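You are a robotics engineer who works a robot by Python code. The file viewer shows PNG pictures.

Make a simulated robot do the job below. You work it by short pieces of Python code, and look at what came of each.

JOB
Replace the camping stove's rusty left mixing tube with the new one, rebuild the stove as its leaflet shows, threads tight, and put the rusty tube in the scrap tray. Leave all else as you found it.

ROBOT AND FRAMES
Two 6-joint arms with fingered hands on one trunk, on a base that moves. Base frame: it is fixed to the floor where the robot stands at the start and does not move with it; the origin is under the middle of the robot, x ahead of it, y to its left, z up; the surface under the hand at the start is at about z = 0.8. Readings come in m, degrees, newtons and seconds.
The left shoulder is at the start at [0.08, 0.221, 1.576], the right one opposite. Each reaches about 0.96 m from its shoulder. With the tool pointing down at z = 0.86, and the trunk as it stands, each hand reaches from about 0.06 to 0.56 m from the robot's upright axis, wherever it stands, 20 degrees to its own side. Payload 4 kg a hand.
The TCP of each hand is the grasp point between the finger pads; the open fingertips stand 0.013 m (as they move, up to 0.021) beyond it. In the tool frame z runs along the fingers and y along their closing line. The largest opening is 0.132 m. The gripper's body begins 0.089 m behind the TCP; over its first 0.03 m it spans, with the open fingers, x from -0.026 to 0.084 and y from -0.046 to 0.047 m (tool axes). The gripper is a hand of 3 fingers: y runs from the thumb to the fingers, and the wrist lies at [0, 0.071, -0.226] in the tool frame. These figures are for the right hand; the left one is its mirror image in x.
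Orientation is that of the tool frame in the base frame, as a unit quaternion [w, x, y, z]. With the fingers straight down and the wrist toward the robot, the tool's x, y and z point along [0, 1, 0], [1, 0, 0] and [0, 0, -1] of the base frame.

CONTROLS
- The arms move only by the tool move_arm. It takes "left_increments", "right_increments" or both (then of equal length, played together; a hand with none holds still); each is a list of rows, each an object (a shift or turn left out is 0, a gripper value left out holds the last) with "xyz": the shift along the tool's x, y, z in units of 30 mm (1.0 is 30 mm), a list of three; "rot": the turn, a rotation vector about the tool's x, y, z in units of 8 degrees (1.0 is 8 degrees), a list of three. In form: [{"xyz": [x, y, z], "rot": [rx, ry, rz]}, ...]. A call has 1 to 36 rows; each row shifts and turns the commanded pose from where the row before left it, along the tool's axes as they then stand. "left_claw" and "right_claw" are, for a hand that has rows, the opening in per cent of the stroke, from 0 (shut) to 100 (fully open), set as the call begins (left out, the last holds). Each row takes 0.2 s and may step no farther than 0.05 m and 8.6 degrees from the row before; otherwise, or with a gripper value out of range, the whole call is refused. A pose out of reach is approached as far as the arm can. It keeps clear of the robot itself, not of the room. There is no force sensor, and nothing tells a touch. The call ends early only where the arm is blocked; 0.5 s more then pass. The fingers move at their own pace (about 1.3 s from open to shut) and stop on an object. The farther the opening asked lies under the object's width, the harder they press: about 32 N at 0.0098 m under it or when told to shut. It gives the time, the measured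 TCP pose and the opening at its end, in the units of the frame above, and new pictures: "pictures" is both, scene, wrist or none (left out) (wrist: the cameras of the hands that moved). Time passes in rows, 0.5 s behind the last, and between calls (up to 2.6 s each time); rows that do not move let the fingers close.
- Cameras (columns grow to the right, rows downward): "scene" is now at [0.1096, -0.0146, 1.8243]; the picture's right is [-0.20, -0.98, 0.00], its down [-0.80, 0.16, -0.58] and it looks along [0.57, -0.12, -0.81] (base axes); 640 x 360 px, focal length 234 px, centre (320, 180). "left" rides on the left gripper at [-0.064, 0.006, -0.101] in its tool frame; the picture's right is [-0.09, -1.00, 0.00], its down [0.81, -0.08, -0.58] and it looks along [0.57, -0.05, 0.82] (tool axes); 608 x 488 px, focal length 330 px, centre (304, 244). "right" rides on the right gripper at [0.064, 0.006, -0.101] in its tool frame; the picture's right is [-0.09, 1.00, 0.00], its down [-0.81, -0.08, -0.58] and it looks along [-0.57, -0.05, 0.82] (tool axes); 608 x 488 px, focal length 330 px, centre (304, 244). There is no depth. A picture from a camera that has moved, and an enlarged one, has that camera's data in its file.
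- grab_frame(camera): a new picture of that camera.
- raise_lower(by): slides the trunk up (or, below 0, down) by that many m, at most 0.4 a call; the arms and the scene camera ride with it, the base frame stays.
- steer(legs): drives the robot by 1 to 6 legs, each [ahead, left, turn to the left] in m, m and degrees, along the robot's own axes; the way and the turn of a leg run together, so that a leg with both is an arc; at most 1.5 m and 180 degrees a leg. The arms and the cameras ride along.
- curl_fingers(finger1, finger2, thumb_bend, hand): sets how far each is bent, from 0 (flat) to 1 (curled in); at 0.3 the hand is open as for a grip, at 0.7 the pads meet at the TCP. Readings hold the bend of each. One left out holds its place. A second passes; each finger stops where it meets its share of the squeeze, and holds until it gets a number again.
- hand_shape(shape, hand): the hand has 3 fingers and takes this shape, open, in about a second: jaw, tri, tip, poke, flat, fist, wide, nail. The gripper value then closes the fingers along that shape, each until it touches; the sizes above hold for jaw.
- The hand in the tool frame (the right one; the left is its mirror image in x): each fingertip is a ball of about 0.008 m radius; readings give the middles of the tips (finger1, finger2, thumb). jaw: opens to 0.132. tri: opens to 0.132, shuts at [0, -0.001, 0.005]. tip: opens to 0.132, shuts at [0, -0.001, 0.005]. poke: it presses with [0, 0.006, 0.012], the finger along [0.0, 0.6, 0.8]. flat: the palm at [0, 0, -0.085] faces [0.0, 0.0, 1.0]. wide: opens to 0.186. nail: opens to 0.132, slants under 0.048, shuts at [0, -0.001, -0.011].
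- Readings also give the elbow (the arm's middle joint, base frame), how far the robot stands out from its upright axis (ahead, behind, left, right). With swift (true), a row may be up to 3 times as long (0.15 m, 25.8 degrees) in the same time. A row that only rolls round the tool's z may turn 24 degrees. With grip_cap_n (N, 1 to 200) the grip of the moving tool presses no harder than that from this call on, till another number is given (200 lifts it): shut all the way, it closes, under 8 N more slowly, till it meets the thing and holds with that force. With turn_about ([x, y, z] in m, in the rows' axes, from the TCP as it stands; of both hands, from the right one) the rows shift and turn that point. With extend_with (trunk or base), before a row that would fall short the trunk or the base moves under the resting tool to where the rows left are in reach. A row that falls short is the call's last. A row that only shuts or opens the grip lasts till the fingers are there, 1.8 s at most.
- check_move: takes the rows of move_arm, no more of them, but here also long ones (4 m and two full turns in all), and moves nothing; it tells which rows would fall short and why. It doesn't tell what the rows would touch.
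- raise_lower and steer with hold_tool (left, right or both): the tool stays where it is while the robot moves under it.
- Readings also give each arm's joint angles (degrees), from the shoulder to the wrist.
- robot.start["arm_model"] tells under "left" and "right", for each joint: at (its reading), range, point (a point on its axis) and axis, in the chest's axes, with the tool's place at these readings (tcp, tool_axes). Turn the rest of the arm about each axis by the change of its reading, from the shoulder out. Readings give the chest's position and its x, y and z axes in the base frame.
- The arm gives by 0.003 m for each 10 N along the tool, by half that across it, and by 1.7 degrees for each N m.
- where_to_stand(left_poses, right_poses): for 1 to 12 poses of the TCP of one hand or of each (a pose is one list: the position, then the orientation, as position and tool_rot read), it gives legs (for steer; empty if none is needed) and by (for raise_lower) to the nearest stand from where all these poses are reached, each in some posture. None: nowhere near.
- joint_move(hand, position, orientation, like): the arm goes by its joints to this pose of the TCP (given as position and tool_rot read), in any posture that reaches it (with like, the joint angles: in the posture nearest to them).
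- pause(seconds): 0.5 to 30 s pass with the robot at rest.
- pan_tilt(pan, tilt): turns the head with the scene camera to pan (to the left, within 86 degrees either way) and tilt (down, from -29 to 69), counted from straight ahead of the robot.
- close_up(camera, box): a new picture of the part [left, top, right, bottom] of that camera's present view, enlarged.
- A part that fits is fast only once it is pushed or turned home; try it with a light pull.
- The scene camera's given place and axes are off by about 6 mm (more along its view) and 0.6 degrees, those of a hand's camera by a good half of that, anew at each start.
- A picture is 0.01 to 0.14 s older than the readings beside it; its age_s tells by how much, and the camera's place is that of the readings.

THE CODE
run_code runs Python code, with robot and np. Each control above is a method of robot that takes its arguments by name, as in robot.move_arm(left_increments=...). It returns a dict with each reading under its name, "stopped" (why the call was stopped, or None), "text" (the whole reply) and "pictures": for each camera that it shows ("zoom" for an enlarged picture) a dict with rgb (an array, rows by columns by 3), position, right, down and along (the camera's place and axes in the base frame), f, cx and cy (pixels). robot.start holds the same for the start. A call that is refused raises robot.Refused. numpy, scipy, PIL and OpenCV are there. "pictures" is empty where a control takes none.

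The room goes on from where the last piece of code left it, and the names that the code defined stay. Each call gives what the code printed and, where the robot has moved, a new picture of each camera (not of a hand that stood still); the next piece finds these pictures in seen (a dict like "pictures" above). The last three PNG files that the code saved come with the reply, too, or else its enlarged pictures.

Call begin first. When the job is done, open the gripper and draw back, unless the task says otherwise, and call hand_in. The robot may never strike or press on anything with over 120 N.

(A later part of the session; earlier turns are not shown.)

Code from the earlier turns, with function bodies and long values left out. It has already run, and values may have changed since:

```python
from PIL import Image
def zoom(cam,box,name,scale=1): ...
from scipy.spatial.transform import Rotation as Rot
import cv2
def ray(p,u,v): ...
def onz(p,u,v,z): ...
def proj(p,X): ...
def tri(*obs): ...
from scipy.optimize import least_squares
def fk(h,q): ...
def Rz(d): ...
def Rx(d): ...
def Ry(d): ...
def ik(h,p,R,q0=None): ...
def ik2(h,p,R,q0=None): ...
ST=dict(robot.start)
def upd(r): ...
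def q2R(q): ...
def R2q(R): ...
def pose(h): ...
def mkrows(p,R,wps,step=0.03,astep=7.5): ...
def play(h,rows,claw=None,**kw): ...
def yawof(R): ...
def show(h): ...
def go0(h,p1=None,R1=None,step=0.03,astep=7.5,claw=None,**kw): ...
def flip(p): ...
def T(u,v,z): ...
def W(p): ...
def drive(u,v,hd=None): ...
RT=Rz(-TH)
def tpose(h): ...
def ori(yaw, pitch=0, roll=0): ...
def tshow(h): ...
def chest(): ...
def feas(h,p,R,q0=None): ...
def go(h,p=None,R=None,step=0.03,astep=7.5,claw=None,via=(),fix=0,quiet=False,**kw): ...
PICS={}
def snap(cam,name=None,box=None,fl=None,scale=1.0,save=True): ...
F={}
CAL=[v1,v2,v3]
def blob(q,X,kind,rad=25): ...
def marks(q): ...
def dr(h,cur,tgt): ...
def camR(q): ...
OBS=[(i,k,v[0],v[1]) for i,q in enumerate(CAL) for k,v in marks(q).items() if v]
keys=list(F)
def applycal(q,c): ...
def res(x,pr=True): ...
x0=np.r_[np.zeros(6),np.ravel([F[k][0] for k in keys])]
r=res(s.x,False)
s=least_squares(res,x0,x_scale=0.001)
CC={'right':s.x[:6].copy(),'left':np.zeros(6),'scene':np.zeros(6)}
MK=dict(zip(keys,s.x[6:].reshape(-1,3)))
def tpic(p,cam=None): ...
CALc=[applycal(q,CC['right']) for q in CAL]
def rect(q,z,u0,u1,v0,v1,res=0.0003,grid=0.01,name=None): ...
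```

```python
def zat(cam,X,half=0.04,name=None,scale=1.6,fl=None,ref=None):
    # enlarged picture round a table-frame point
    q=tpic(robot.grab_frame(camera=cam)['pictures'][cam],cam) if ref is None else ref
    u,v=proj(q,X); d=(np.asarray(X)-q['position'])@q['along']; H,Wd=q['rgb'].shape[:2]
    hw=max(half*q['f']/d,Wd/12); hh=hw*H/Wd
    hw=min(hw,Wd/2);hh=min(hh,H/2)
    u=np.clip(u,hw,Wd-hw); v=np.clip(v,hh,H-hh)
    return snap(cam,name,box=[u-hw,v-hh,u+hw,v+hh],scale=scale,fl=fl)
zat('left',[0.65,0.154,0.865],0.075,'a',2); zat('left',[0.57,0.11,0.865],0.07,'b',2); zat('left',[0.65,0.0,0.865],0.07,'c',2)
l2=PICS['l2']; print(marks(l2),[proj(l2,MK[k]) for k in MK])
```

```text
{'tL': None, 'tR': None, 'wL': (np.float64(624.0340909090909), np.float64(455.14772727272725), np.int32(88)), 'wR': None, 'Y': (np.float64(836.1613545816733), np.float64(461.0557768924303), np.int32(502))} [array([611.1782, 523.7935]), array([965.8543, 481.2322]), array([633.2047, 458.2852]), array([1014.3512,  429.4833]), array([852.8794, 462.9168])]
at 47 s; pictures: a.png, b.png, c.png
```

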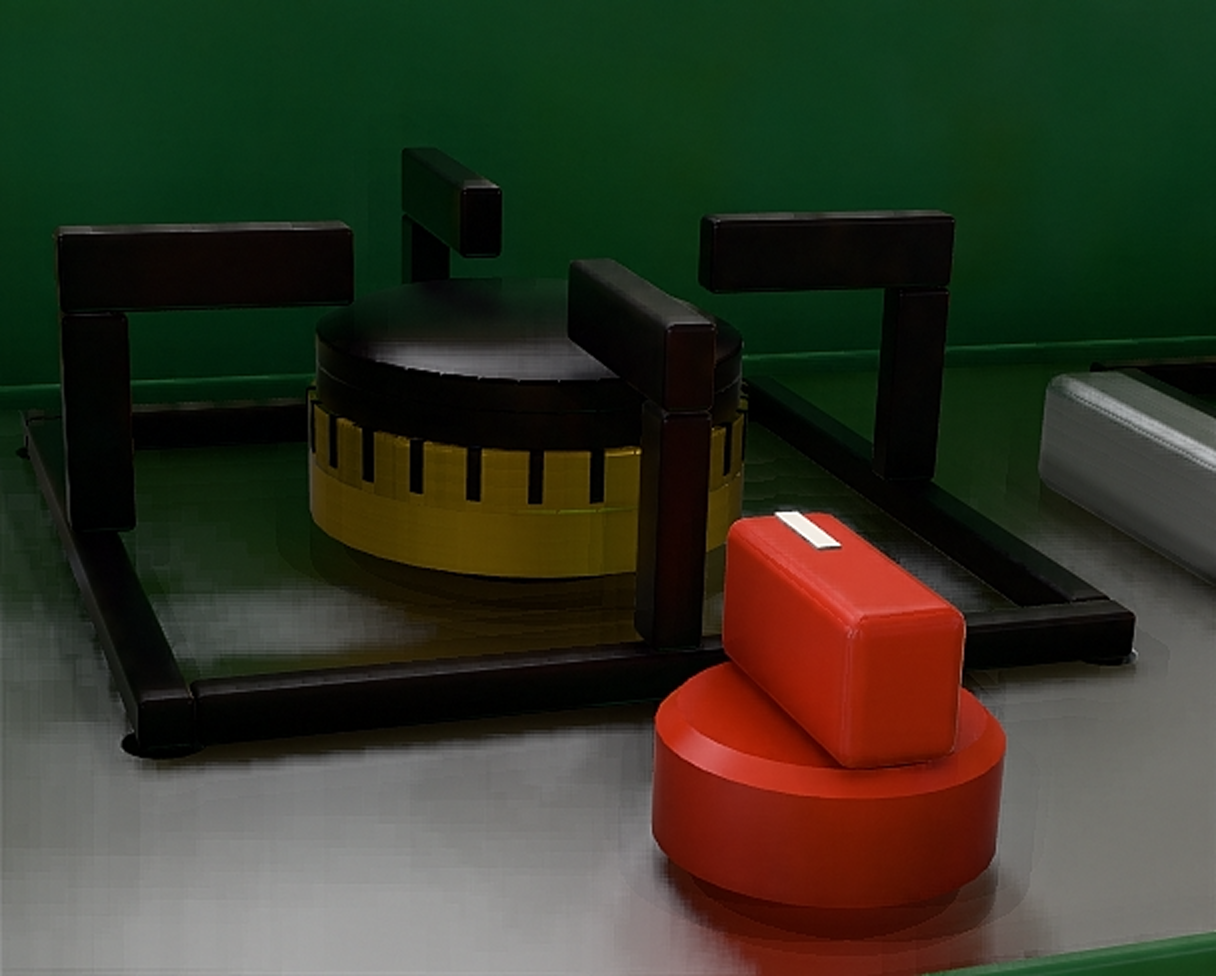

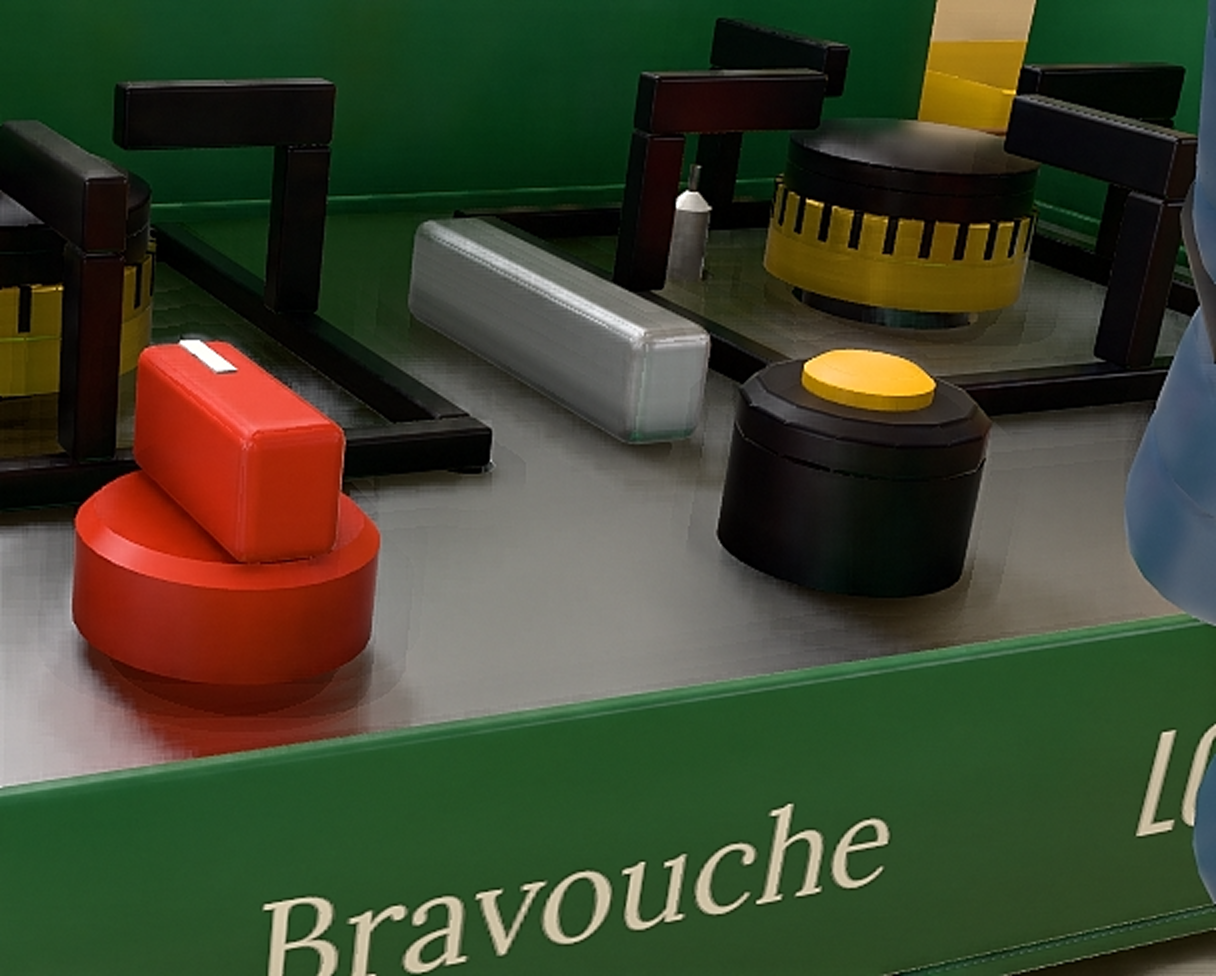

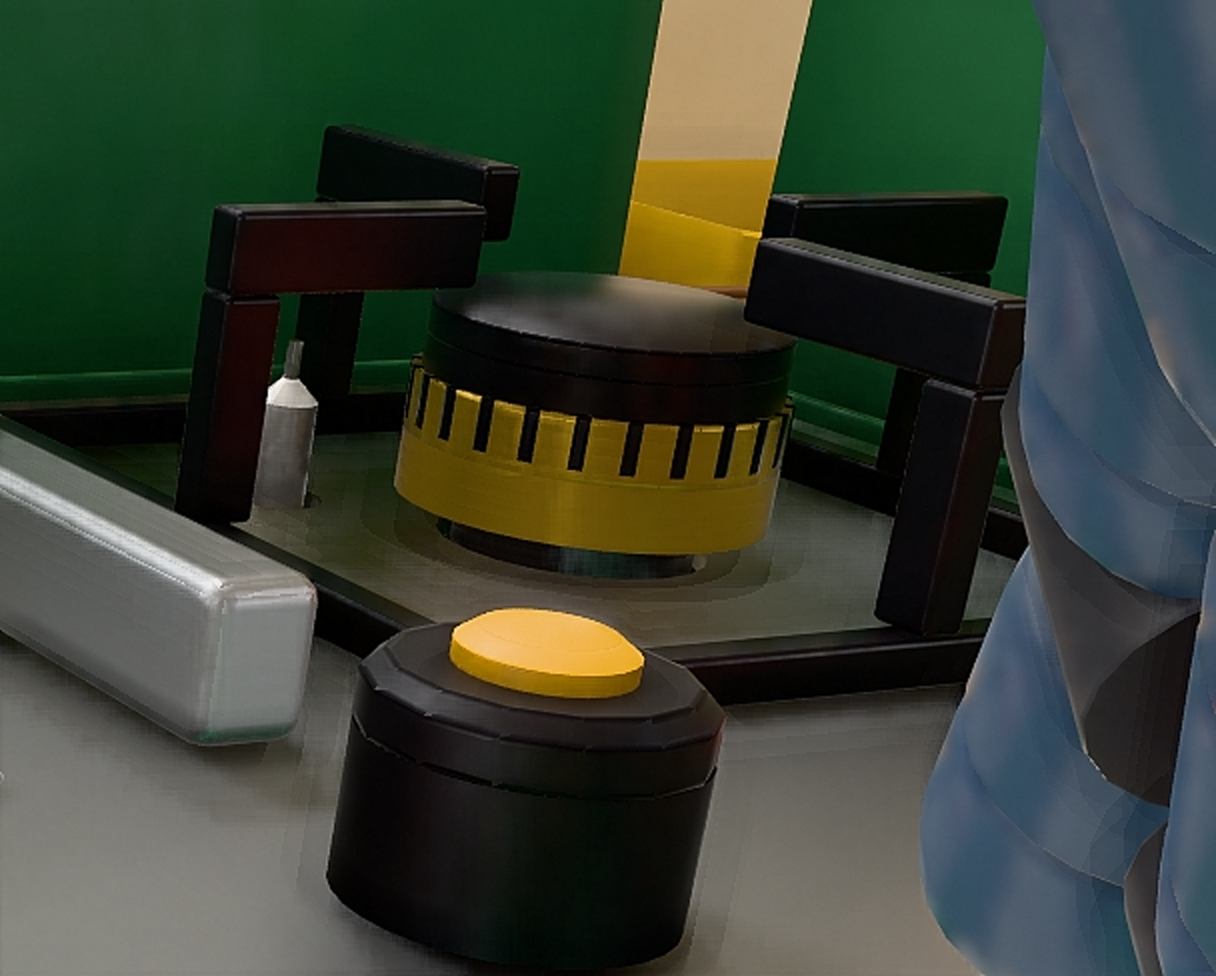

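```python
SC=np.array([0.6450,0.0642]); SY=0.3
def S(a,b,z): 
    p=Rz(SY)@np.array([a,b,0.]); return np.array([SC[0]+p[0],SC[1]+p[1],z])
def unS(p): 
    r=Rz(-SY)@np.array([p[0]-SC[0],p[1]-SC[1],0.]); r[2]=p[2]; return r
c0,c1,c2=CALc[0],CALc[1],CALc[2]
print('case FL top',tri((c1,290,825),(c2,356,346)))
print('plate BL',tri((c1,531,415),(c2,718,330)))
print('supp L arm left outer top',tri((c1,502,499),(c2,586,312)))
print('supp R arm front outer top',tri((c0,686,684),(c1,1143,874),(c2,457,822)))
print('handle front top',tri((c0,457,668),(c1,822,779),(c2,479,598)))
print('handle back top',tri((c0,496,526),(c1,846,616),(c2,636,584)))
print('electrode R',tri((c0,640,508),(c2,701,726)))
def pnp(q,pts,uv,wt=0.003,wr=0.006,sig=1.0):
    pts=np.array(pts);uv=np.array(uv,float)
    f=lambda c: np.r_[(proj(applycal(q,c),pts)-uv).ravel()/sig,c[:3]/wt,c[3:]/wr]
    s=least_squares(f,np.zeros(6),x_scale=0.001); print('pnp',s.x[:3]*1000,np.degrees(s.x[3:]),'res',np.round(s.fun[:-6]*sig,1)); return s.x
for zt in (0.850,0.852,0.854):
    c=pnp(l2,[MK['wL'],S(-.109,.179,zt),S(-.109,.179,0.802),S(-.109,-.179,zt),S(-.109,-.179,.802),S(.105,.175,.849)],[(624,455.1),(365,626),(378,765),(1194,503),(1162,590),(354,426)])
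```

```text
case FL top (array([0.5371, 0.2411, 0.8528]), [0.5, 0.5])
plate BL (array([0.7526, 0.2395, 0.8503]), [0.1, 0.1])
supp L arm left outer top (array([0.6711, 0.2126, 0.8928]), [0.9, 0.9])
supp R arm front outer top (array([ 0.6126, -0.0252,  0.8935]), [0.4, 0.4, 0.6])
handle front top (array([0.6138, 0.0634, 0.8671]), [1.2, 1.0, 0.7])
handle back top (array([0.6804, 0.0647, 0.867 ]), [0.9, 1.0, 0.1])
electrode R (array([0.6967, 0.0018, 0.8724]), [0.1, 0.1])
pnp [-3.8271 -3.4636 -9.5302] [-0.066  -0.0491  0.1581] res [-3.4 -4.7  0.9 -0.2  1.2  3.8  0.8 -1.9 -1.9  3.7  2.6 -1. ]
pnp [-4.0038 -1.086  -9.9171] [ 0.3133 -0.0193  0.0533] res [-3.5 -2.3  0.6 -3.1  1.6  5.7  1.8 -4.  -3.2  5.   2.9 -1.5]
pnp [ -4.214    1.3551 -10.3344] [ 0.7037  0.017  -0.0519] res [-3.6  0.2  0.4 -6.   2.   7.6  2.7 -6.2 -4.5  6.3  3.2 -2. ]
at 47 s; pictures: none, as the robot has not moved
```

```python
def circ(c,r,n=48): 
    t=np.linspace(0,2*np.pi,n+1); return np.array(c)+r*np.stack([np.cos(t),np.sin(t),0*t],-1)
def boxl(a0,a1,b0,b1,z): return np.array([S(a0,b0,z),S(a1,b0,z),S(a1,b1,z),S(a0,b1,z),S(a0,b0,z)])
def over(q,lines,name,col=(0,255,255)):
    im=q['rgb'].copy()
    for L in lines:
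        L=np.atleast_2d(L); uv=proj(q,L)
        if len(L)==1: cv2.drawMarker(im,tuple(int(round(x)) for x in uv[0]),col,cv2.MARKER_CROSS,11,1)
        else: cv2.polylines(im,[np.round(uv*16).astype(np.int32)],False,col,1,cv2.LINE_AA,4)
    Image.fromarray(im).save(name+'.png')
pts=[MK['wL'],S(-.108,.178,.852),S(-.108,-.178,.852),S(.105,.175,.85),S(.0225,.15,.893),S(.0225,.03,.893),np.array([0.6967,0.0018,0.8724]),np.array([0.6138,0.064,0.867])]
uv=[(624,455.1),(365,626),(1194,503),(354,426),(415,373),(665,368),(779,395),(775,446)]
c=pnp(l2,pts,uv,sig=1.5); CC['left']=c
l2c=applycal(l2,c)
def zof(q,X,u,v):
    o,d=ray(q,u,v); t=((np.array(X[:2])-o[:2])@d[:2])/(d[:2]@d[:2]); return o+t*d
print('case bottom',zof(l2c,S(-.108,.178,0),378,765),zof(l2c,S(-.108,-.178,0),1162,590))
M=[boxl(-.108,.108,-.178,.178,.852),boxl(-.035,.085,.03,.15,.856),boxl(-.035,.085,-.15,-.03,.856),circ(S(.025,.09,.854),.027),circ(S(.025,.09,.868),.027),circ(S(.025,.09,.876),.026),circ(S(.025,-.09,.854),.022),circ(S(.025,-.09,.868),.022),circ(S(.025,-.09,.876),.021),circ(S(-.073,.09,.852),.016),circ(S(-.073,.09,.863),.016),circ(S(-.073,0,.851),.015),circ(S(-.073,0,.869),.015),boxl(-.089,-.057,.084,.096,.88),boxl(-.032,.036,-.006,.006,.867)]
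over(zat('left',[0.62,0.14,0.865],0.085,None,2),M,'a'); over(zat('left',[0.62,0.03,0.865],0.085,None,2),M,'b'); over(CALc[2],M,'c')
```

```text
pnp [-1.5022 -2.1224 -6.0643] [-0.1959 -0.513  -0.0628] res [-1.7  0.1  1.6 -0.5  0.8  0.2 -1.5 -0.6 -1.5  0.7  0.9  1.2  2.8 -2.2 -1.2  1.1]
case bottom [0.5361 0.2417 0.8063] [ 0.5378 -0.1144  0.8074]
at 47 s; pictures: a.png, b.png, c.png
```

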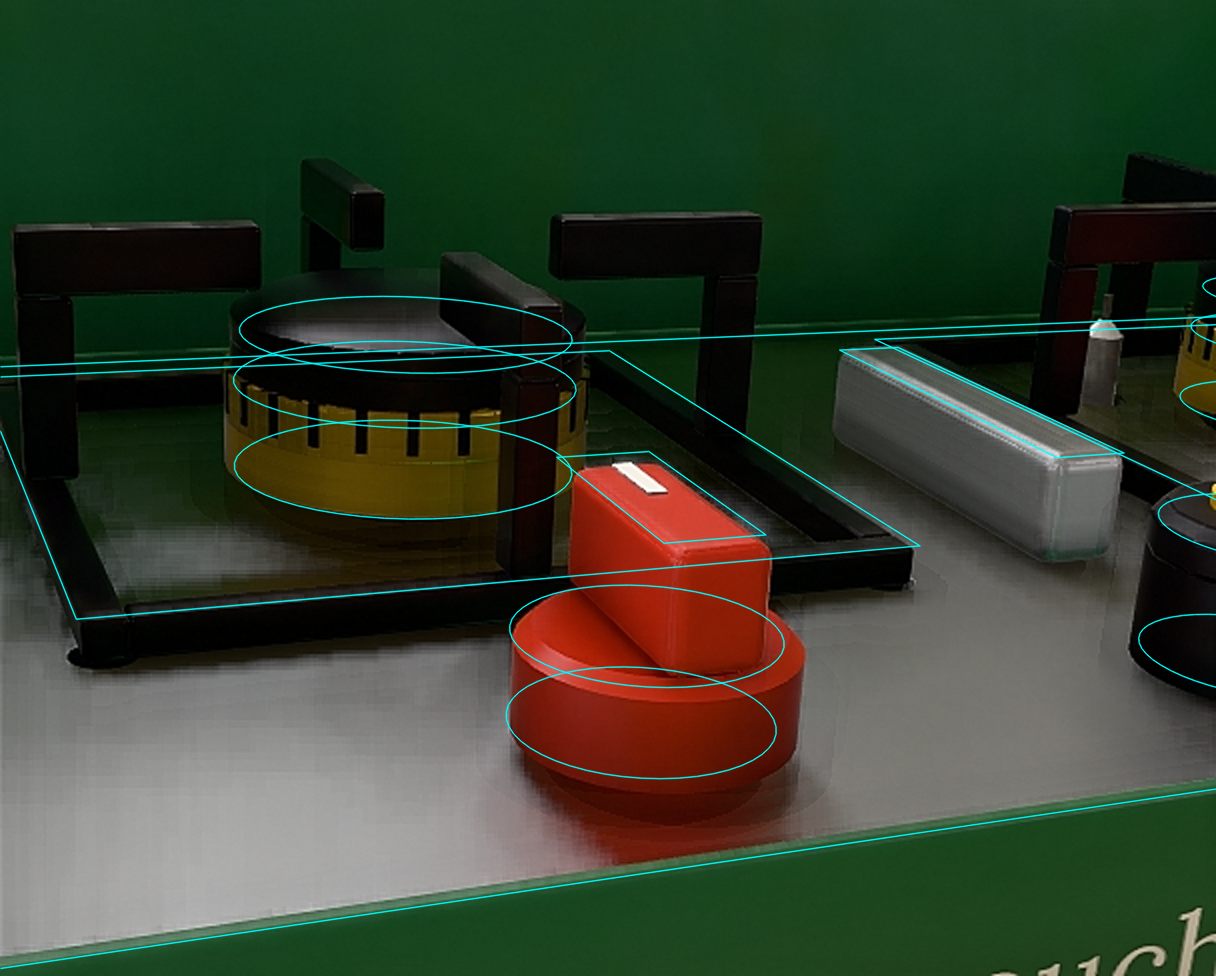

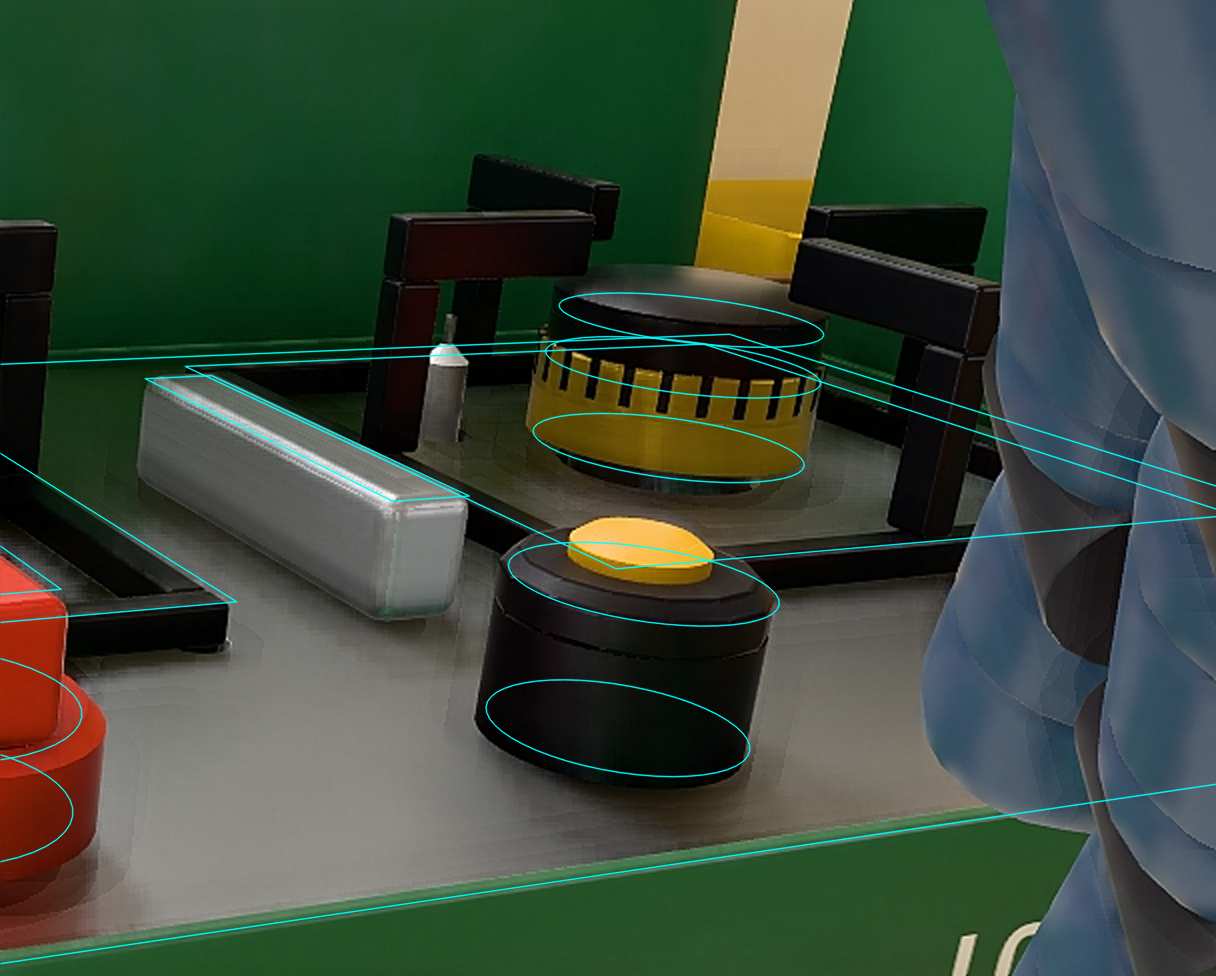

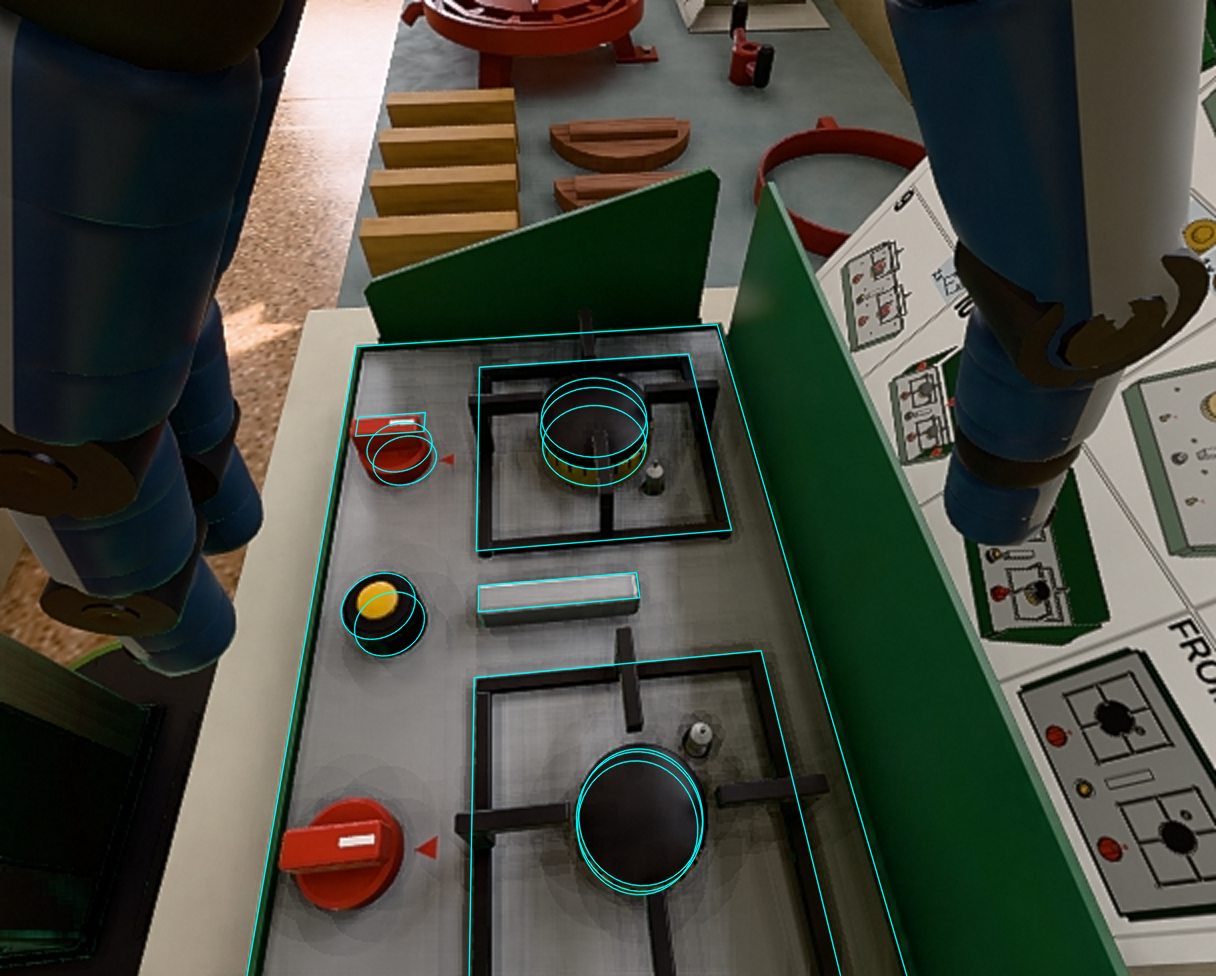

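```python
Z=[{'xyz':[0,0,0],'rot':[0,0,0]}]
def claw(h,pc,n=1,**kw):
    r=upd(robot.move_arm(**{h+'_increments':Z*n,h+'_claw':float(pc)},**kw)); return r
for pc in (80,60,50,40,30,20,12,6,0):
    claw('right',pc); print(pc,ST['right_opening'],ST['right_bend'],ST['right_fingertips'])
    if pc in(40,6): snap('right','g%d'%pc,scale=1.5)
upd(robot.hand_shape(shape='tri',hand='right'))
for pc in (50,30,10):
    claw('right',pc); print('tri',pc,ST['right_opening'],ST['right_bend'],ST['right_fingertips'])
upd(robot.hand_shape(shape='jaw',hand='right'))
claw('right',25)
zoom('scene',[385,185,445,235],'a.png',1.5)
```

```text
80 0.1064 [0.38, 0.38, 0.38] [[0.0121, 0.0603, 0.0054], [-0.0127, 0.0602, 0.0064], [-0.0002, -0.0613, 0.0056]]
60 0.0787 [0.46, 0.46, 0.46] [[0.0121, 0.0475, 0.0054], [-0.0115, 0.0474, 0.0049], [0.0004, -0.0477, 0.005]]
50 0.0649 [0.5, 0.5, 0.5] [[0.012, 0.0397, 0.0057], [-0.0114, 0.0401, 0.0051], [-0.0007, -0.0424, 0.0035]]
40 0.0527 [0.54, 0.54, 0.54] [[0.0121, 0.0347, 0.0047], [-0.0127, 0.0337, 0.0047], [0.0001, -0.0349, 0.004]]
30 0.0406 [0.58, 0.58, 0.58] [[0.0118, 0.0283, 0.0047], [-0.0122, 0.029, 0.0048], [0.0004, -0.0271, 0.0042]]
20 0.0246 [0.64, 0.64, 0.63] [[0.012, 0.0189, 0.0054], [-0.0115, 0.019, 0.0056], [0.0001, -0.0201, 0.0031]]
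12 0.0144 [0.65, 0.65, 0.66] [[0.0117, 0.0156, 0.0058], [-0.0122, 0.0153, 0.005], [-0.0001, -0.0167, 0.0038]]
6 0.0081 [0.68, 0.68, 0.68] [[0.0122, 0.0122, 0.0059], [-0.012, 0.0119, 0.005], [-0.0002, -0.0134, 0.004]]
0 0.0 [0.74, 0.74, 0.76] [[0.0119, 0.0005, 0.0022], [-0.0123, 0.0003, 0.0025], [-0.0001, 0.0019, -0.0009]]
tri 50 0.0653 [0.5, 0.5, 0.5] [[0.0117, 0.0412, 0.0046], [-0.0118, 0.0404, 0.0051], [0.0003, -0.0422, 0.0041]]
tri 30 0.0378 [0.59, 0.59, 0.58] [[0.0122, 0.028, 0.005], [-0.0114, 0.0274, 0.0055], [-0.0004, -0.0275, 0.0042]]
tri 10 0.0127 [0.68, 0.68, 0.67] [[0.0124, 0.0113, 0.0036], [-0.0123, 0.012, 0.004], [-0.0001, -0.0123, 0.0033]]
at 66 s; pictures: scene, right, g40.png, g6.png, a.png
```

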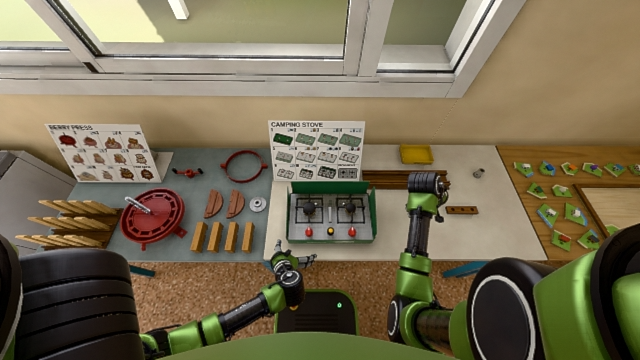

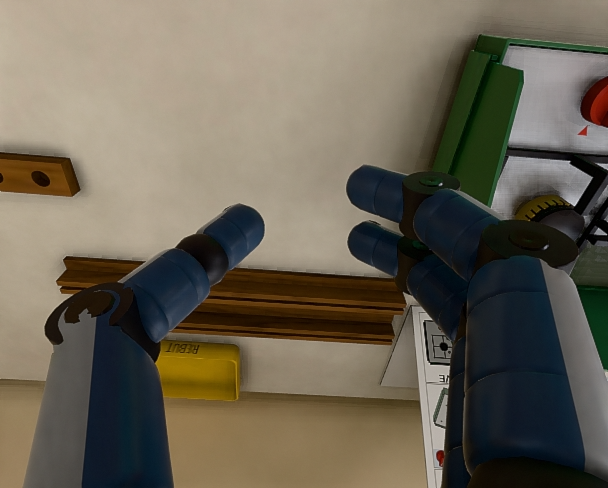

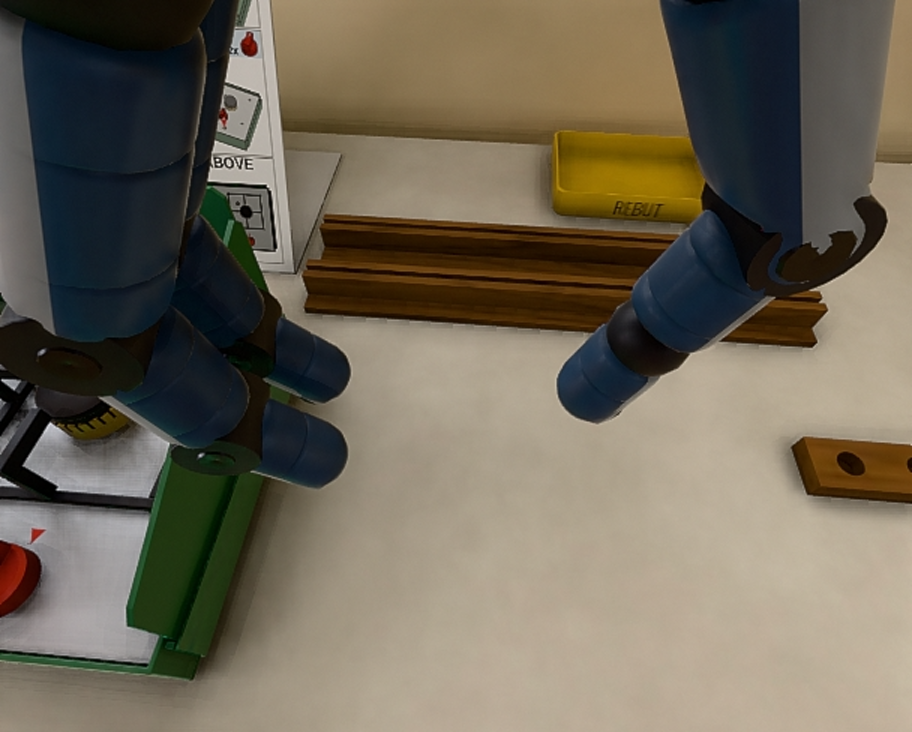

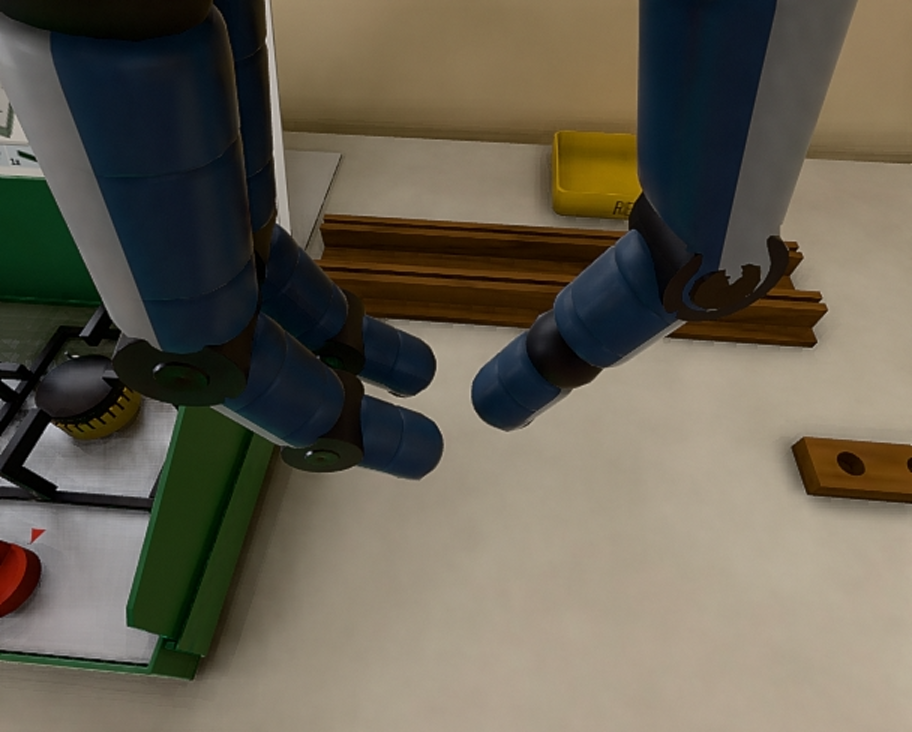

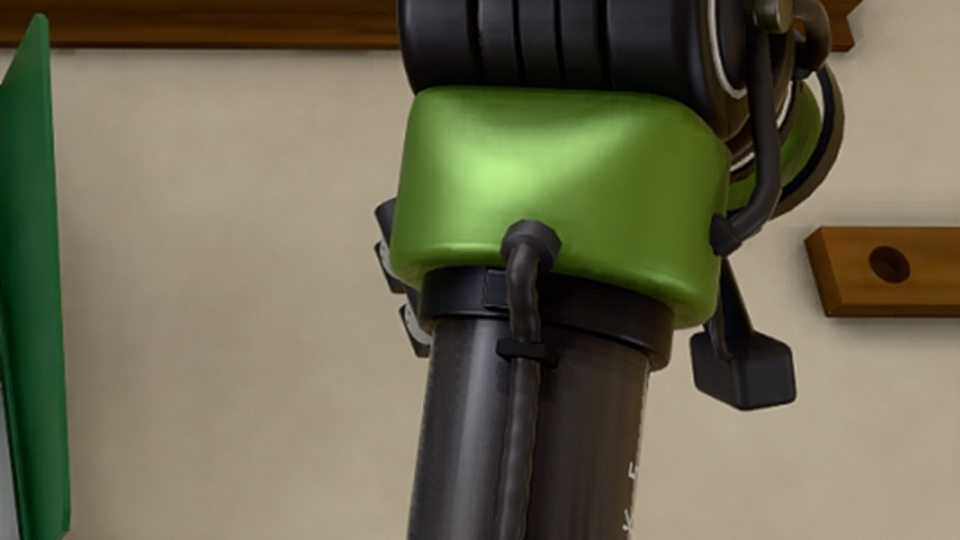

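```python
LOBS=(np.array([0.485,0.20,0.90]),Rz(-25)@ori(-90,-35))
LPARK=(np.array([0.50,0.42,1.22]),ori(-100,-50))
print(feas('left',*LPARK))
go('left',*LPARK,via=[([0.48,0.30,1.02],ori(-110,-35))]); tshow('left')
go('right',[0.62,-0.20,1.10],ori(110,-10),claw=60); tshow('right')
r=upd(robot.steer(legs=[[0.0,-0.52,0.0],[0.04,0,0]])); print(chest())
r=upd(robot.raise_lower(by=-0.12)); print(chest()); tshow('right'); tshow('left')
q=snap('right','a',scale=2)
```

```text
(array([ -1., -53., 147., -62., -49., -54.]), 3.55)
left at [0.4919 0.3844 1.1589] err mm [ -8.1 -35.6 -61.1] deg [ 1.75  4.43 -1.79] open 0.1321
left [0.4919 0.3844 1.1589] yaw -98.93 z [ 0.714  -0.0027 -0.7001] open 0.1321 q [-20.8, -51.2, 0.0, 146.8, -59.9, -70.3, -55.8]
right at [ 0.6206 -0.1979  1.1003] err mm [0.6 2.1 0.3] deg [-0.01 -0.14 -0.43] open 0.0781
right [ 0.6206 -0.1979  1.1003] yaw 109.29 z [ 0.176  -0.0016 -0.9844] open 0.0781 q [6.1, -8.1, 0.0, 124.5, -34.5, -87.1, -119.8]
(array([ 0.2096, -0.401 ,  1.5747]), array([[ 1.    , -0.0034, -0.0004],
       [ 0.0034,  1.    ,  0.0001],
       [ 0.0004, -0.0001,  1.    ]]))
(array([ 0.2103, -0.4019,  1.4581]), array([[ 1.    , -0.0035,  0.0003],
       [ 0.0035,  1.    ,  0.0001],
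       [-0.0003, -0.0002,  1.    ]]))
right [ 0.662 -0.721  0.981] yaw 109.64 z [ 0.178  -0.0008 -0.984 ] open 0.0784 q [6.0, -8.0, 0.0, 124.2, -34.5, -87.0, -119.6]
left [ 0.5333 -0.1385  1.0398] yaw -98.66 z [ 0.7161  0.0003 -0.698 ] open 0.1321 q [-21.1, -51.2, 0.0, 146.3, -60.1, -70.3, -55.3]
at 77 s; pictures: scene, right, left, a.png
```

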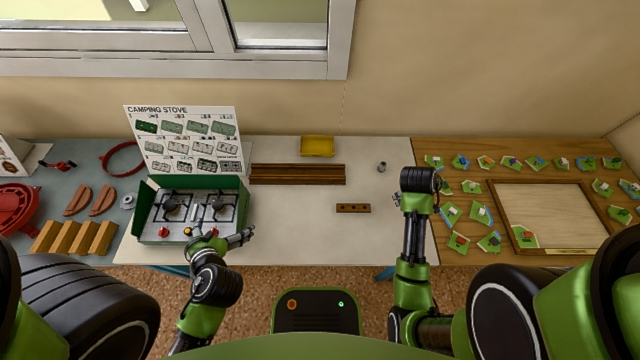

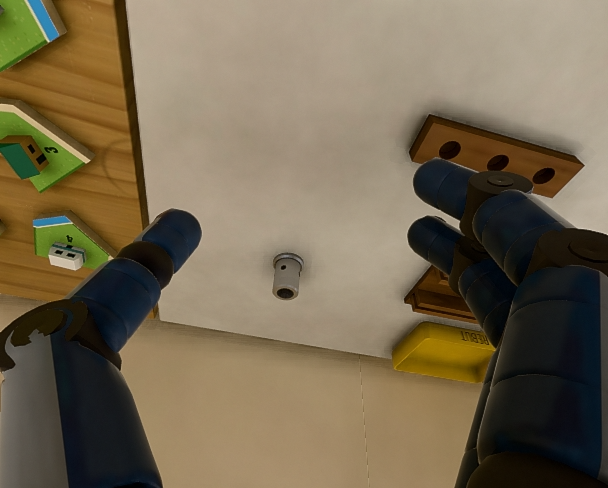

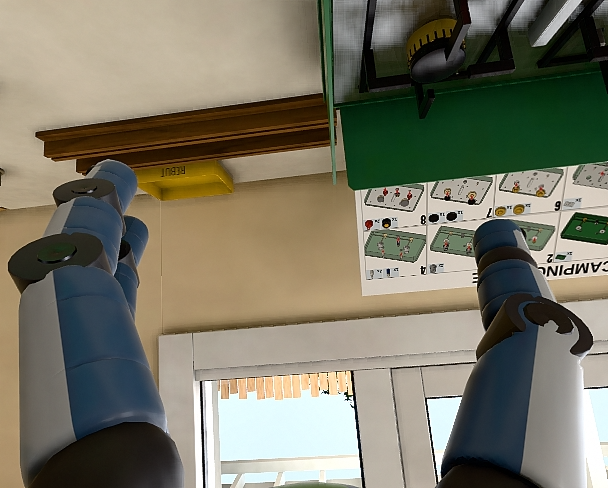

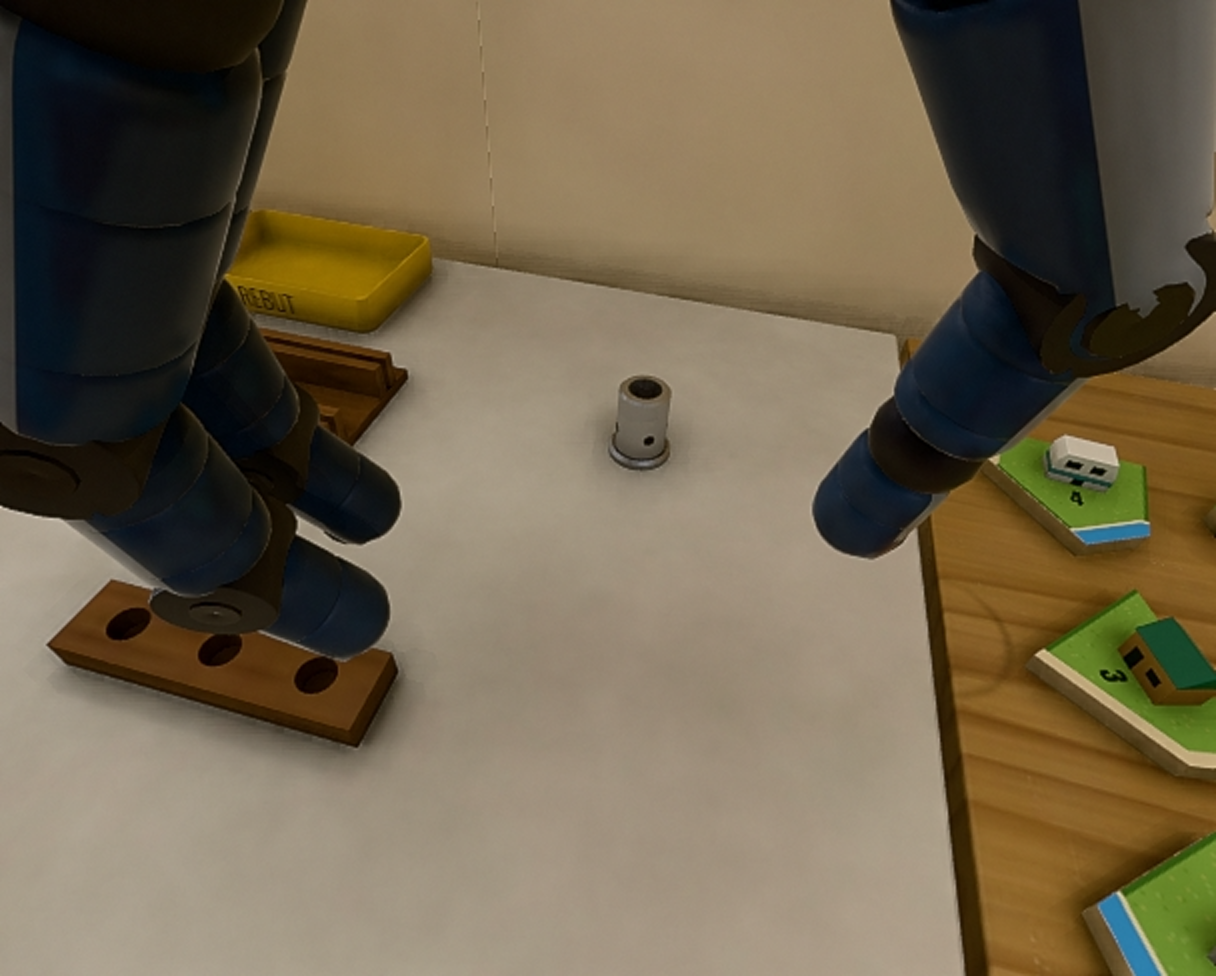

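```python
ta=PICS['a']; X=onz(ta,639,452,0.803); print(X)
for p,R in [([X[0]-0.04,X[1],0.93],ori(110,-10)),([X[0],X[1],0.90],ori(120)),([X[0],X[1],0.84],ori(120)),([X[0],X[1],0.84],ori(100)),([X[0],X[1],0.90],ori(155))]: print(feas('right',p,R))
go('right',[X[0]-0.02,X[1],0.92],ori(115,-5)); zat('right',[X[0],X[1],0.825],0.05,'tb',1.5)
go('right',[X[0],X[1],0.92],ori(160,0)); zat('right',[X[0],X[1],0.825],0.05,'tc',1.5)
```

```text
[ 0.8811 -0.6919  0.803 ]
(array([   1.,   17.,   85.,  -38.,  -79., -107.]), 0.0)
(array([   1.,   29.,   63.,  -35.,  -73., -116.]), 0.0)
(array([   1.,   31.,   49.,  -38.,  -63., -109.]), 0.0)
(array([  0.,  38.,  38., -41., -73., -88.]), 0.0)
(array([   4.,   24.,   71.,  -16.,  -58., -155.]), 0.0)
right at [ 0.8596 -0.6926  0.9197] err mm [-1.5 -0.7 -0.3] deg [ 0.07  0.04 -0.14] open 0.0784
right at [ 0.8841 -0.6912  0.9201] err mm [2.9 0.7 0.1] deg [0.1  0.06 0.14] open 0.0784
at 82 s; pictures: scene, right, tb.png, tc.png
```

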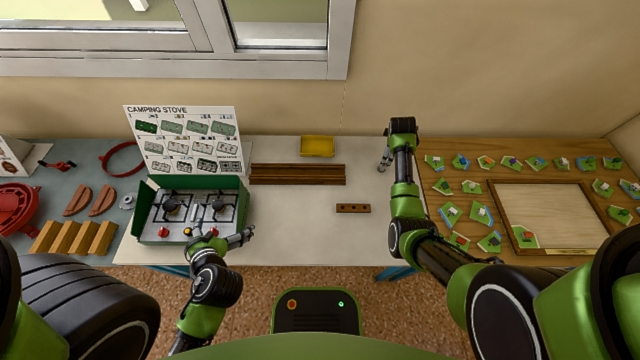

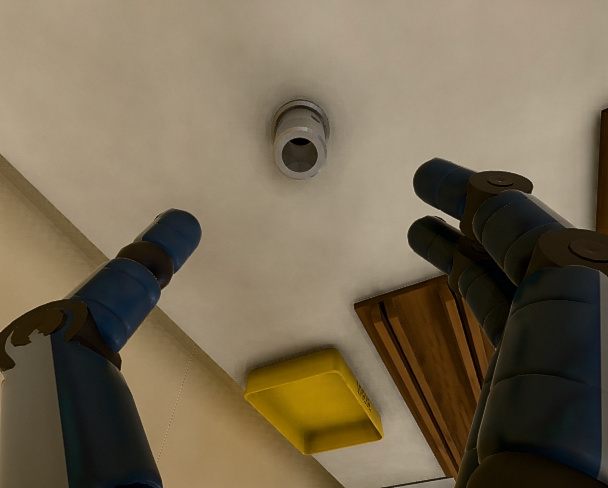

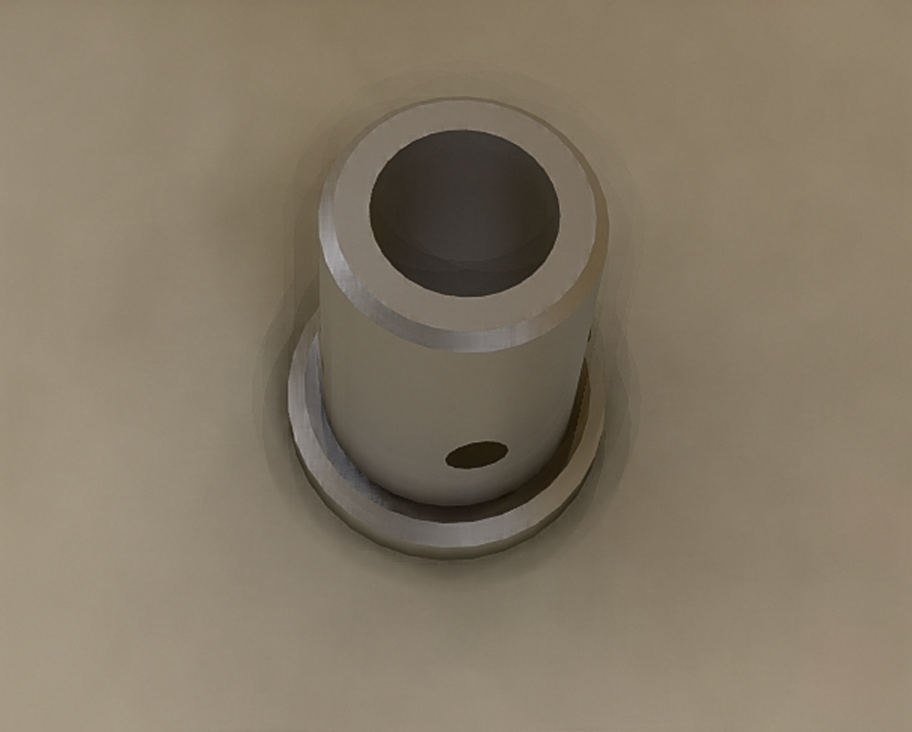

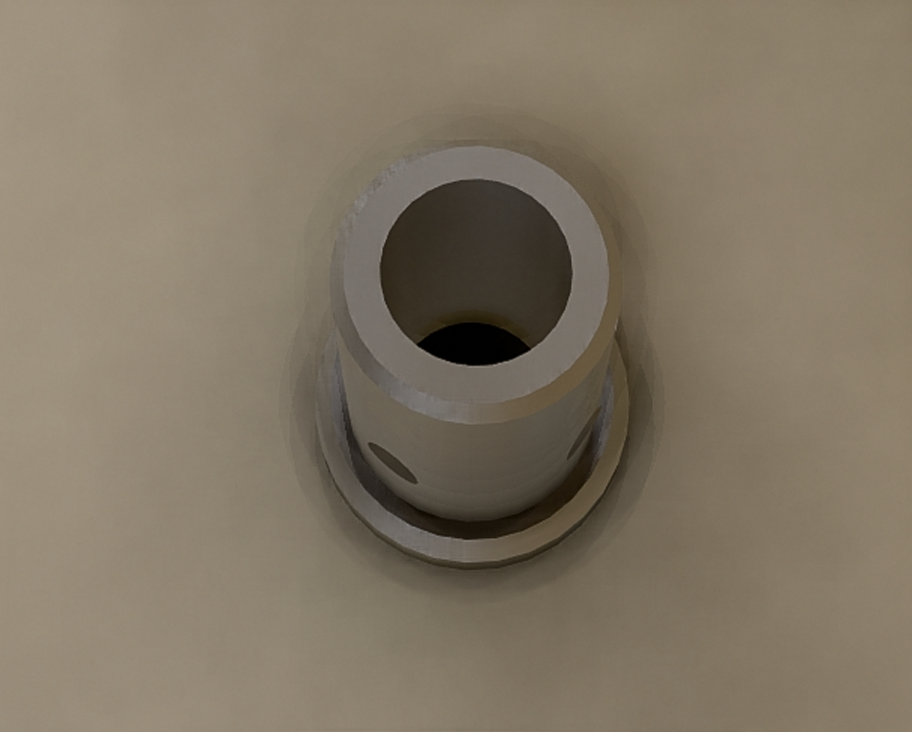

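```python
tb,tc=PICS['tb'],PICS['tc']
top,e=tri((ta,645,387),(tb,465,213),(tc,476,272)); print(top,e)
print(tri((ta,645,387),(tb,465,213)),tri((tb,465,213),(tc,476,272)))
for q,(a,b) in ((tb,((319,215),(609,215))),(tc,((333,280),(621,280)))):
    print('dia',np.linalg.norm(onz(q,*a,top[2]-.001)-onz(q,*b,top[2]-.001)))
M=[circ(top,.010),circ(top-[0,0,.0015],.015),circ([top[0],top[1],0.802],.019),circ([top[0],top[1],0.805],.019)]
over(tb,M,'a');over(tc,M,'b')
```

```text
[ 0.8844 -0.6909  0.8493] [0.3, 1.0, 0.9]
(array([ 0.8867, -0.6903,  0.8473]), [0.1, 0.1]) (array([ 0.8838, -0.6915,  0.8515]), [0.8, 0.8])
dia 0.029449464546114867
dia 0.028733416212369352
at 82 s; pictures: a.png, b.png
```

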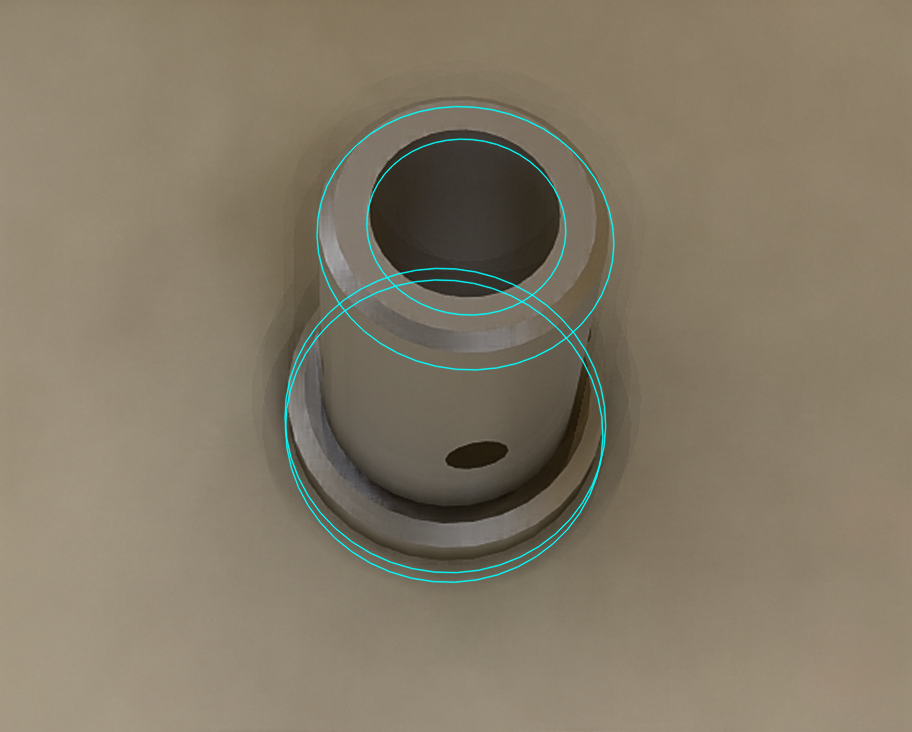

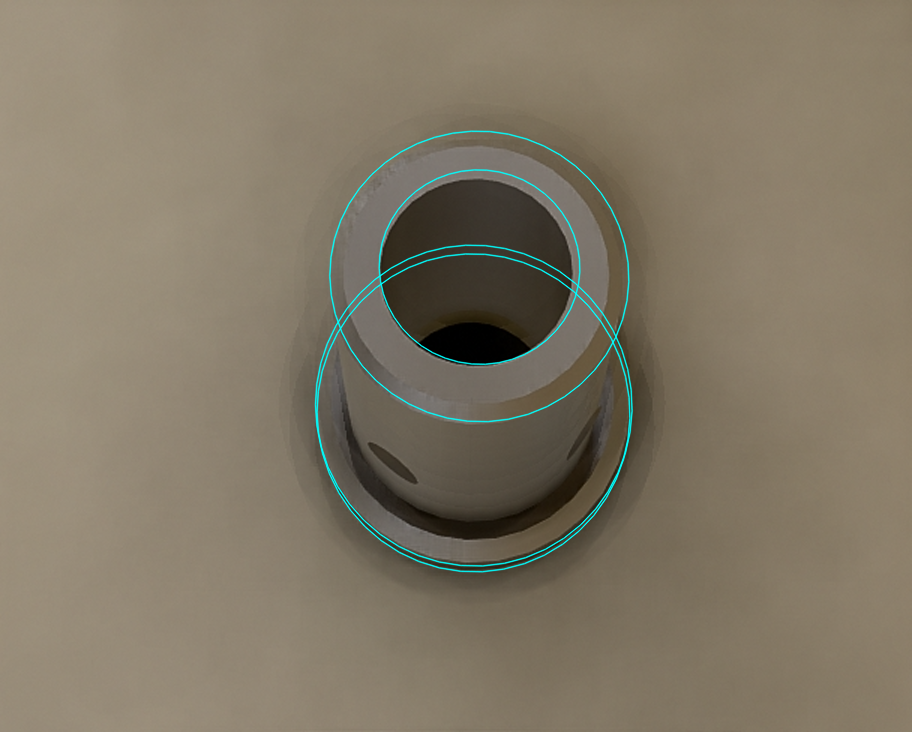

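```python
CMD={}
def sync(h): CMD[h]=tpose(h)
sync('left');sync('right')
def mv(h,p=None,R=None,step=0.03,astep=7.5,claw=None,via=(),a=0.35,check=True,quiet=False,hold=0,**kw):
    p0,Rr=CMD[h]
    p1=p0.copy() if p is None else np.asarray(p,float); R1=Rr if R is None else R
    wps=[(np.asarray(x,float),(R1 if b is None else b)) for x,b in via]+[(p1,R1)]
    if check:
        for w in wps:
            f=feas(h,*w)
            if f[1]>0.3: raise RuntimeError('not reachable %s yaw %.0f %s'%(w[0],yawof(w[1]),f))
    r=play(h,mkrows(p0,Rr,wps,step,astep)+Z*hold,claw,**kw)
    pm,Rm=tpose(h); e=pm-p1; ev=Rot.from_matrix(Rm@R1.T).as_rotvec()
    if r.get('stopped') or np.linalg.norm(e)>0.012:
        print('!!! short/blocked',e*1000, r['text'][:300]); sync(h); raise RuntimeError('move fell short')
    CMD[h]=(p1+a*e,Rot.from_rotvec(a*ev).as_matrix()@R1)
    if not quiet: print(h,'at',pm,'err',np.round(e*1000,1),'deg',np.round(np.degrees(ev),2),'open',ST[h+'_opening'])
    return r
def rel(h,d=(0,0,0),yaw=0,step=0.01,**kw):
    p,R=CMD[h]; kw.setdefault('a',0); kw.setdefault('check',False)
    return mv(h,p+np.array(d,float),Rz(yaw)@R,step=step,**kw)
def grip(h,n=15,pc=0):
    claw(h,pc,grip_cap_n=n); r=upd(robot.move_arm(**{h+'_increments':Z*2}))
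    print(h,'grip open',ST[h+'_opening'],ST[h+'_bend'],ST[h+'_fingertips'])
def opn(h,w): 
    claw(h,min(100,w/0.132*100)); print(h,'open',ST[h+'_opening'])
mv('right',[0.8844,-0.6915,0.89],ori(115),claw=42)
mv('right',[0.8844,-0.6915,0.841],ori(115),step=0.012)
snap('right','a',scale=1.5)
```

```text
right at [ 0.8834 -0.6923  0.8876] err [-1.  -0.8 -2.4] deg [-0.36  0.07  0.08] open 0.0548
right at [ 0.8833 -0.6908  0.8419] err [-1.1  0.7  0.9] deg [-0.03  0.23  0.08] open 0.0548
at 85 s; pictures: scene, right, a.png
```

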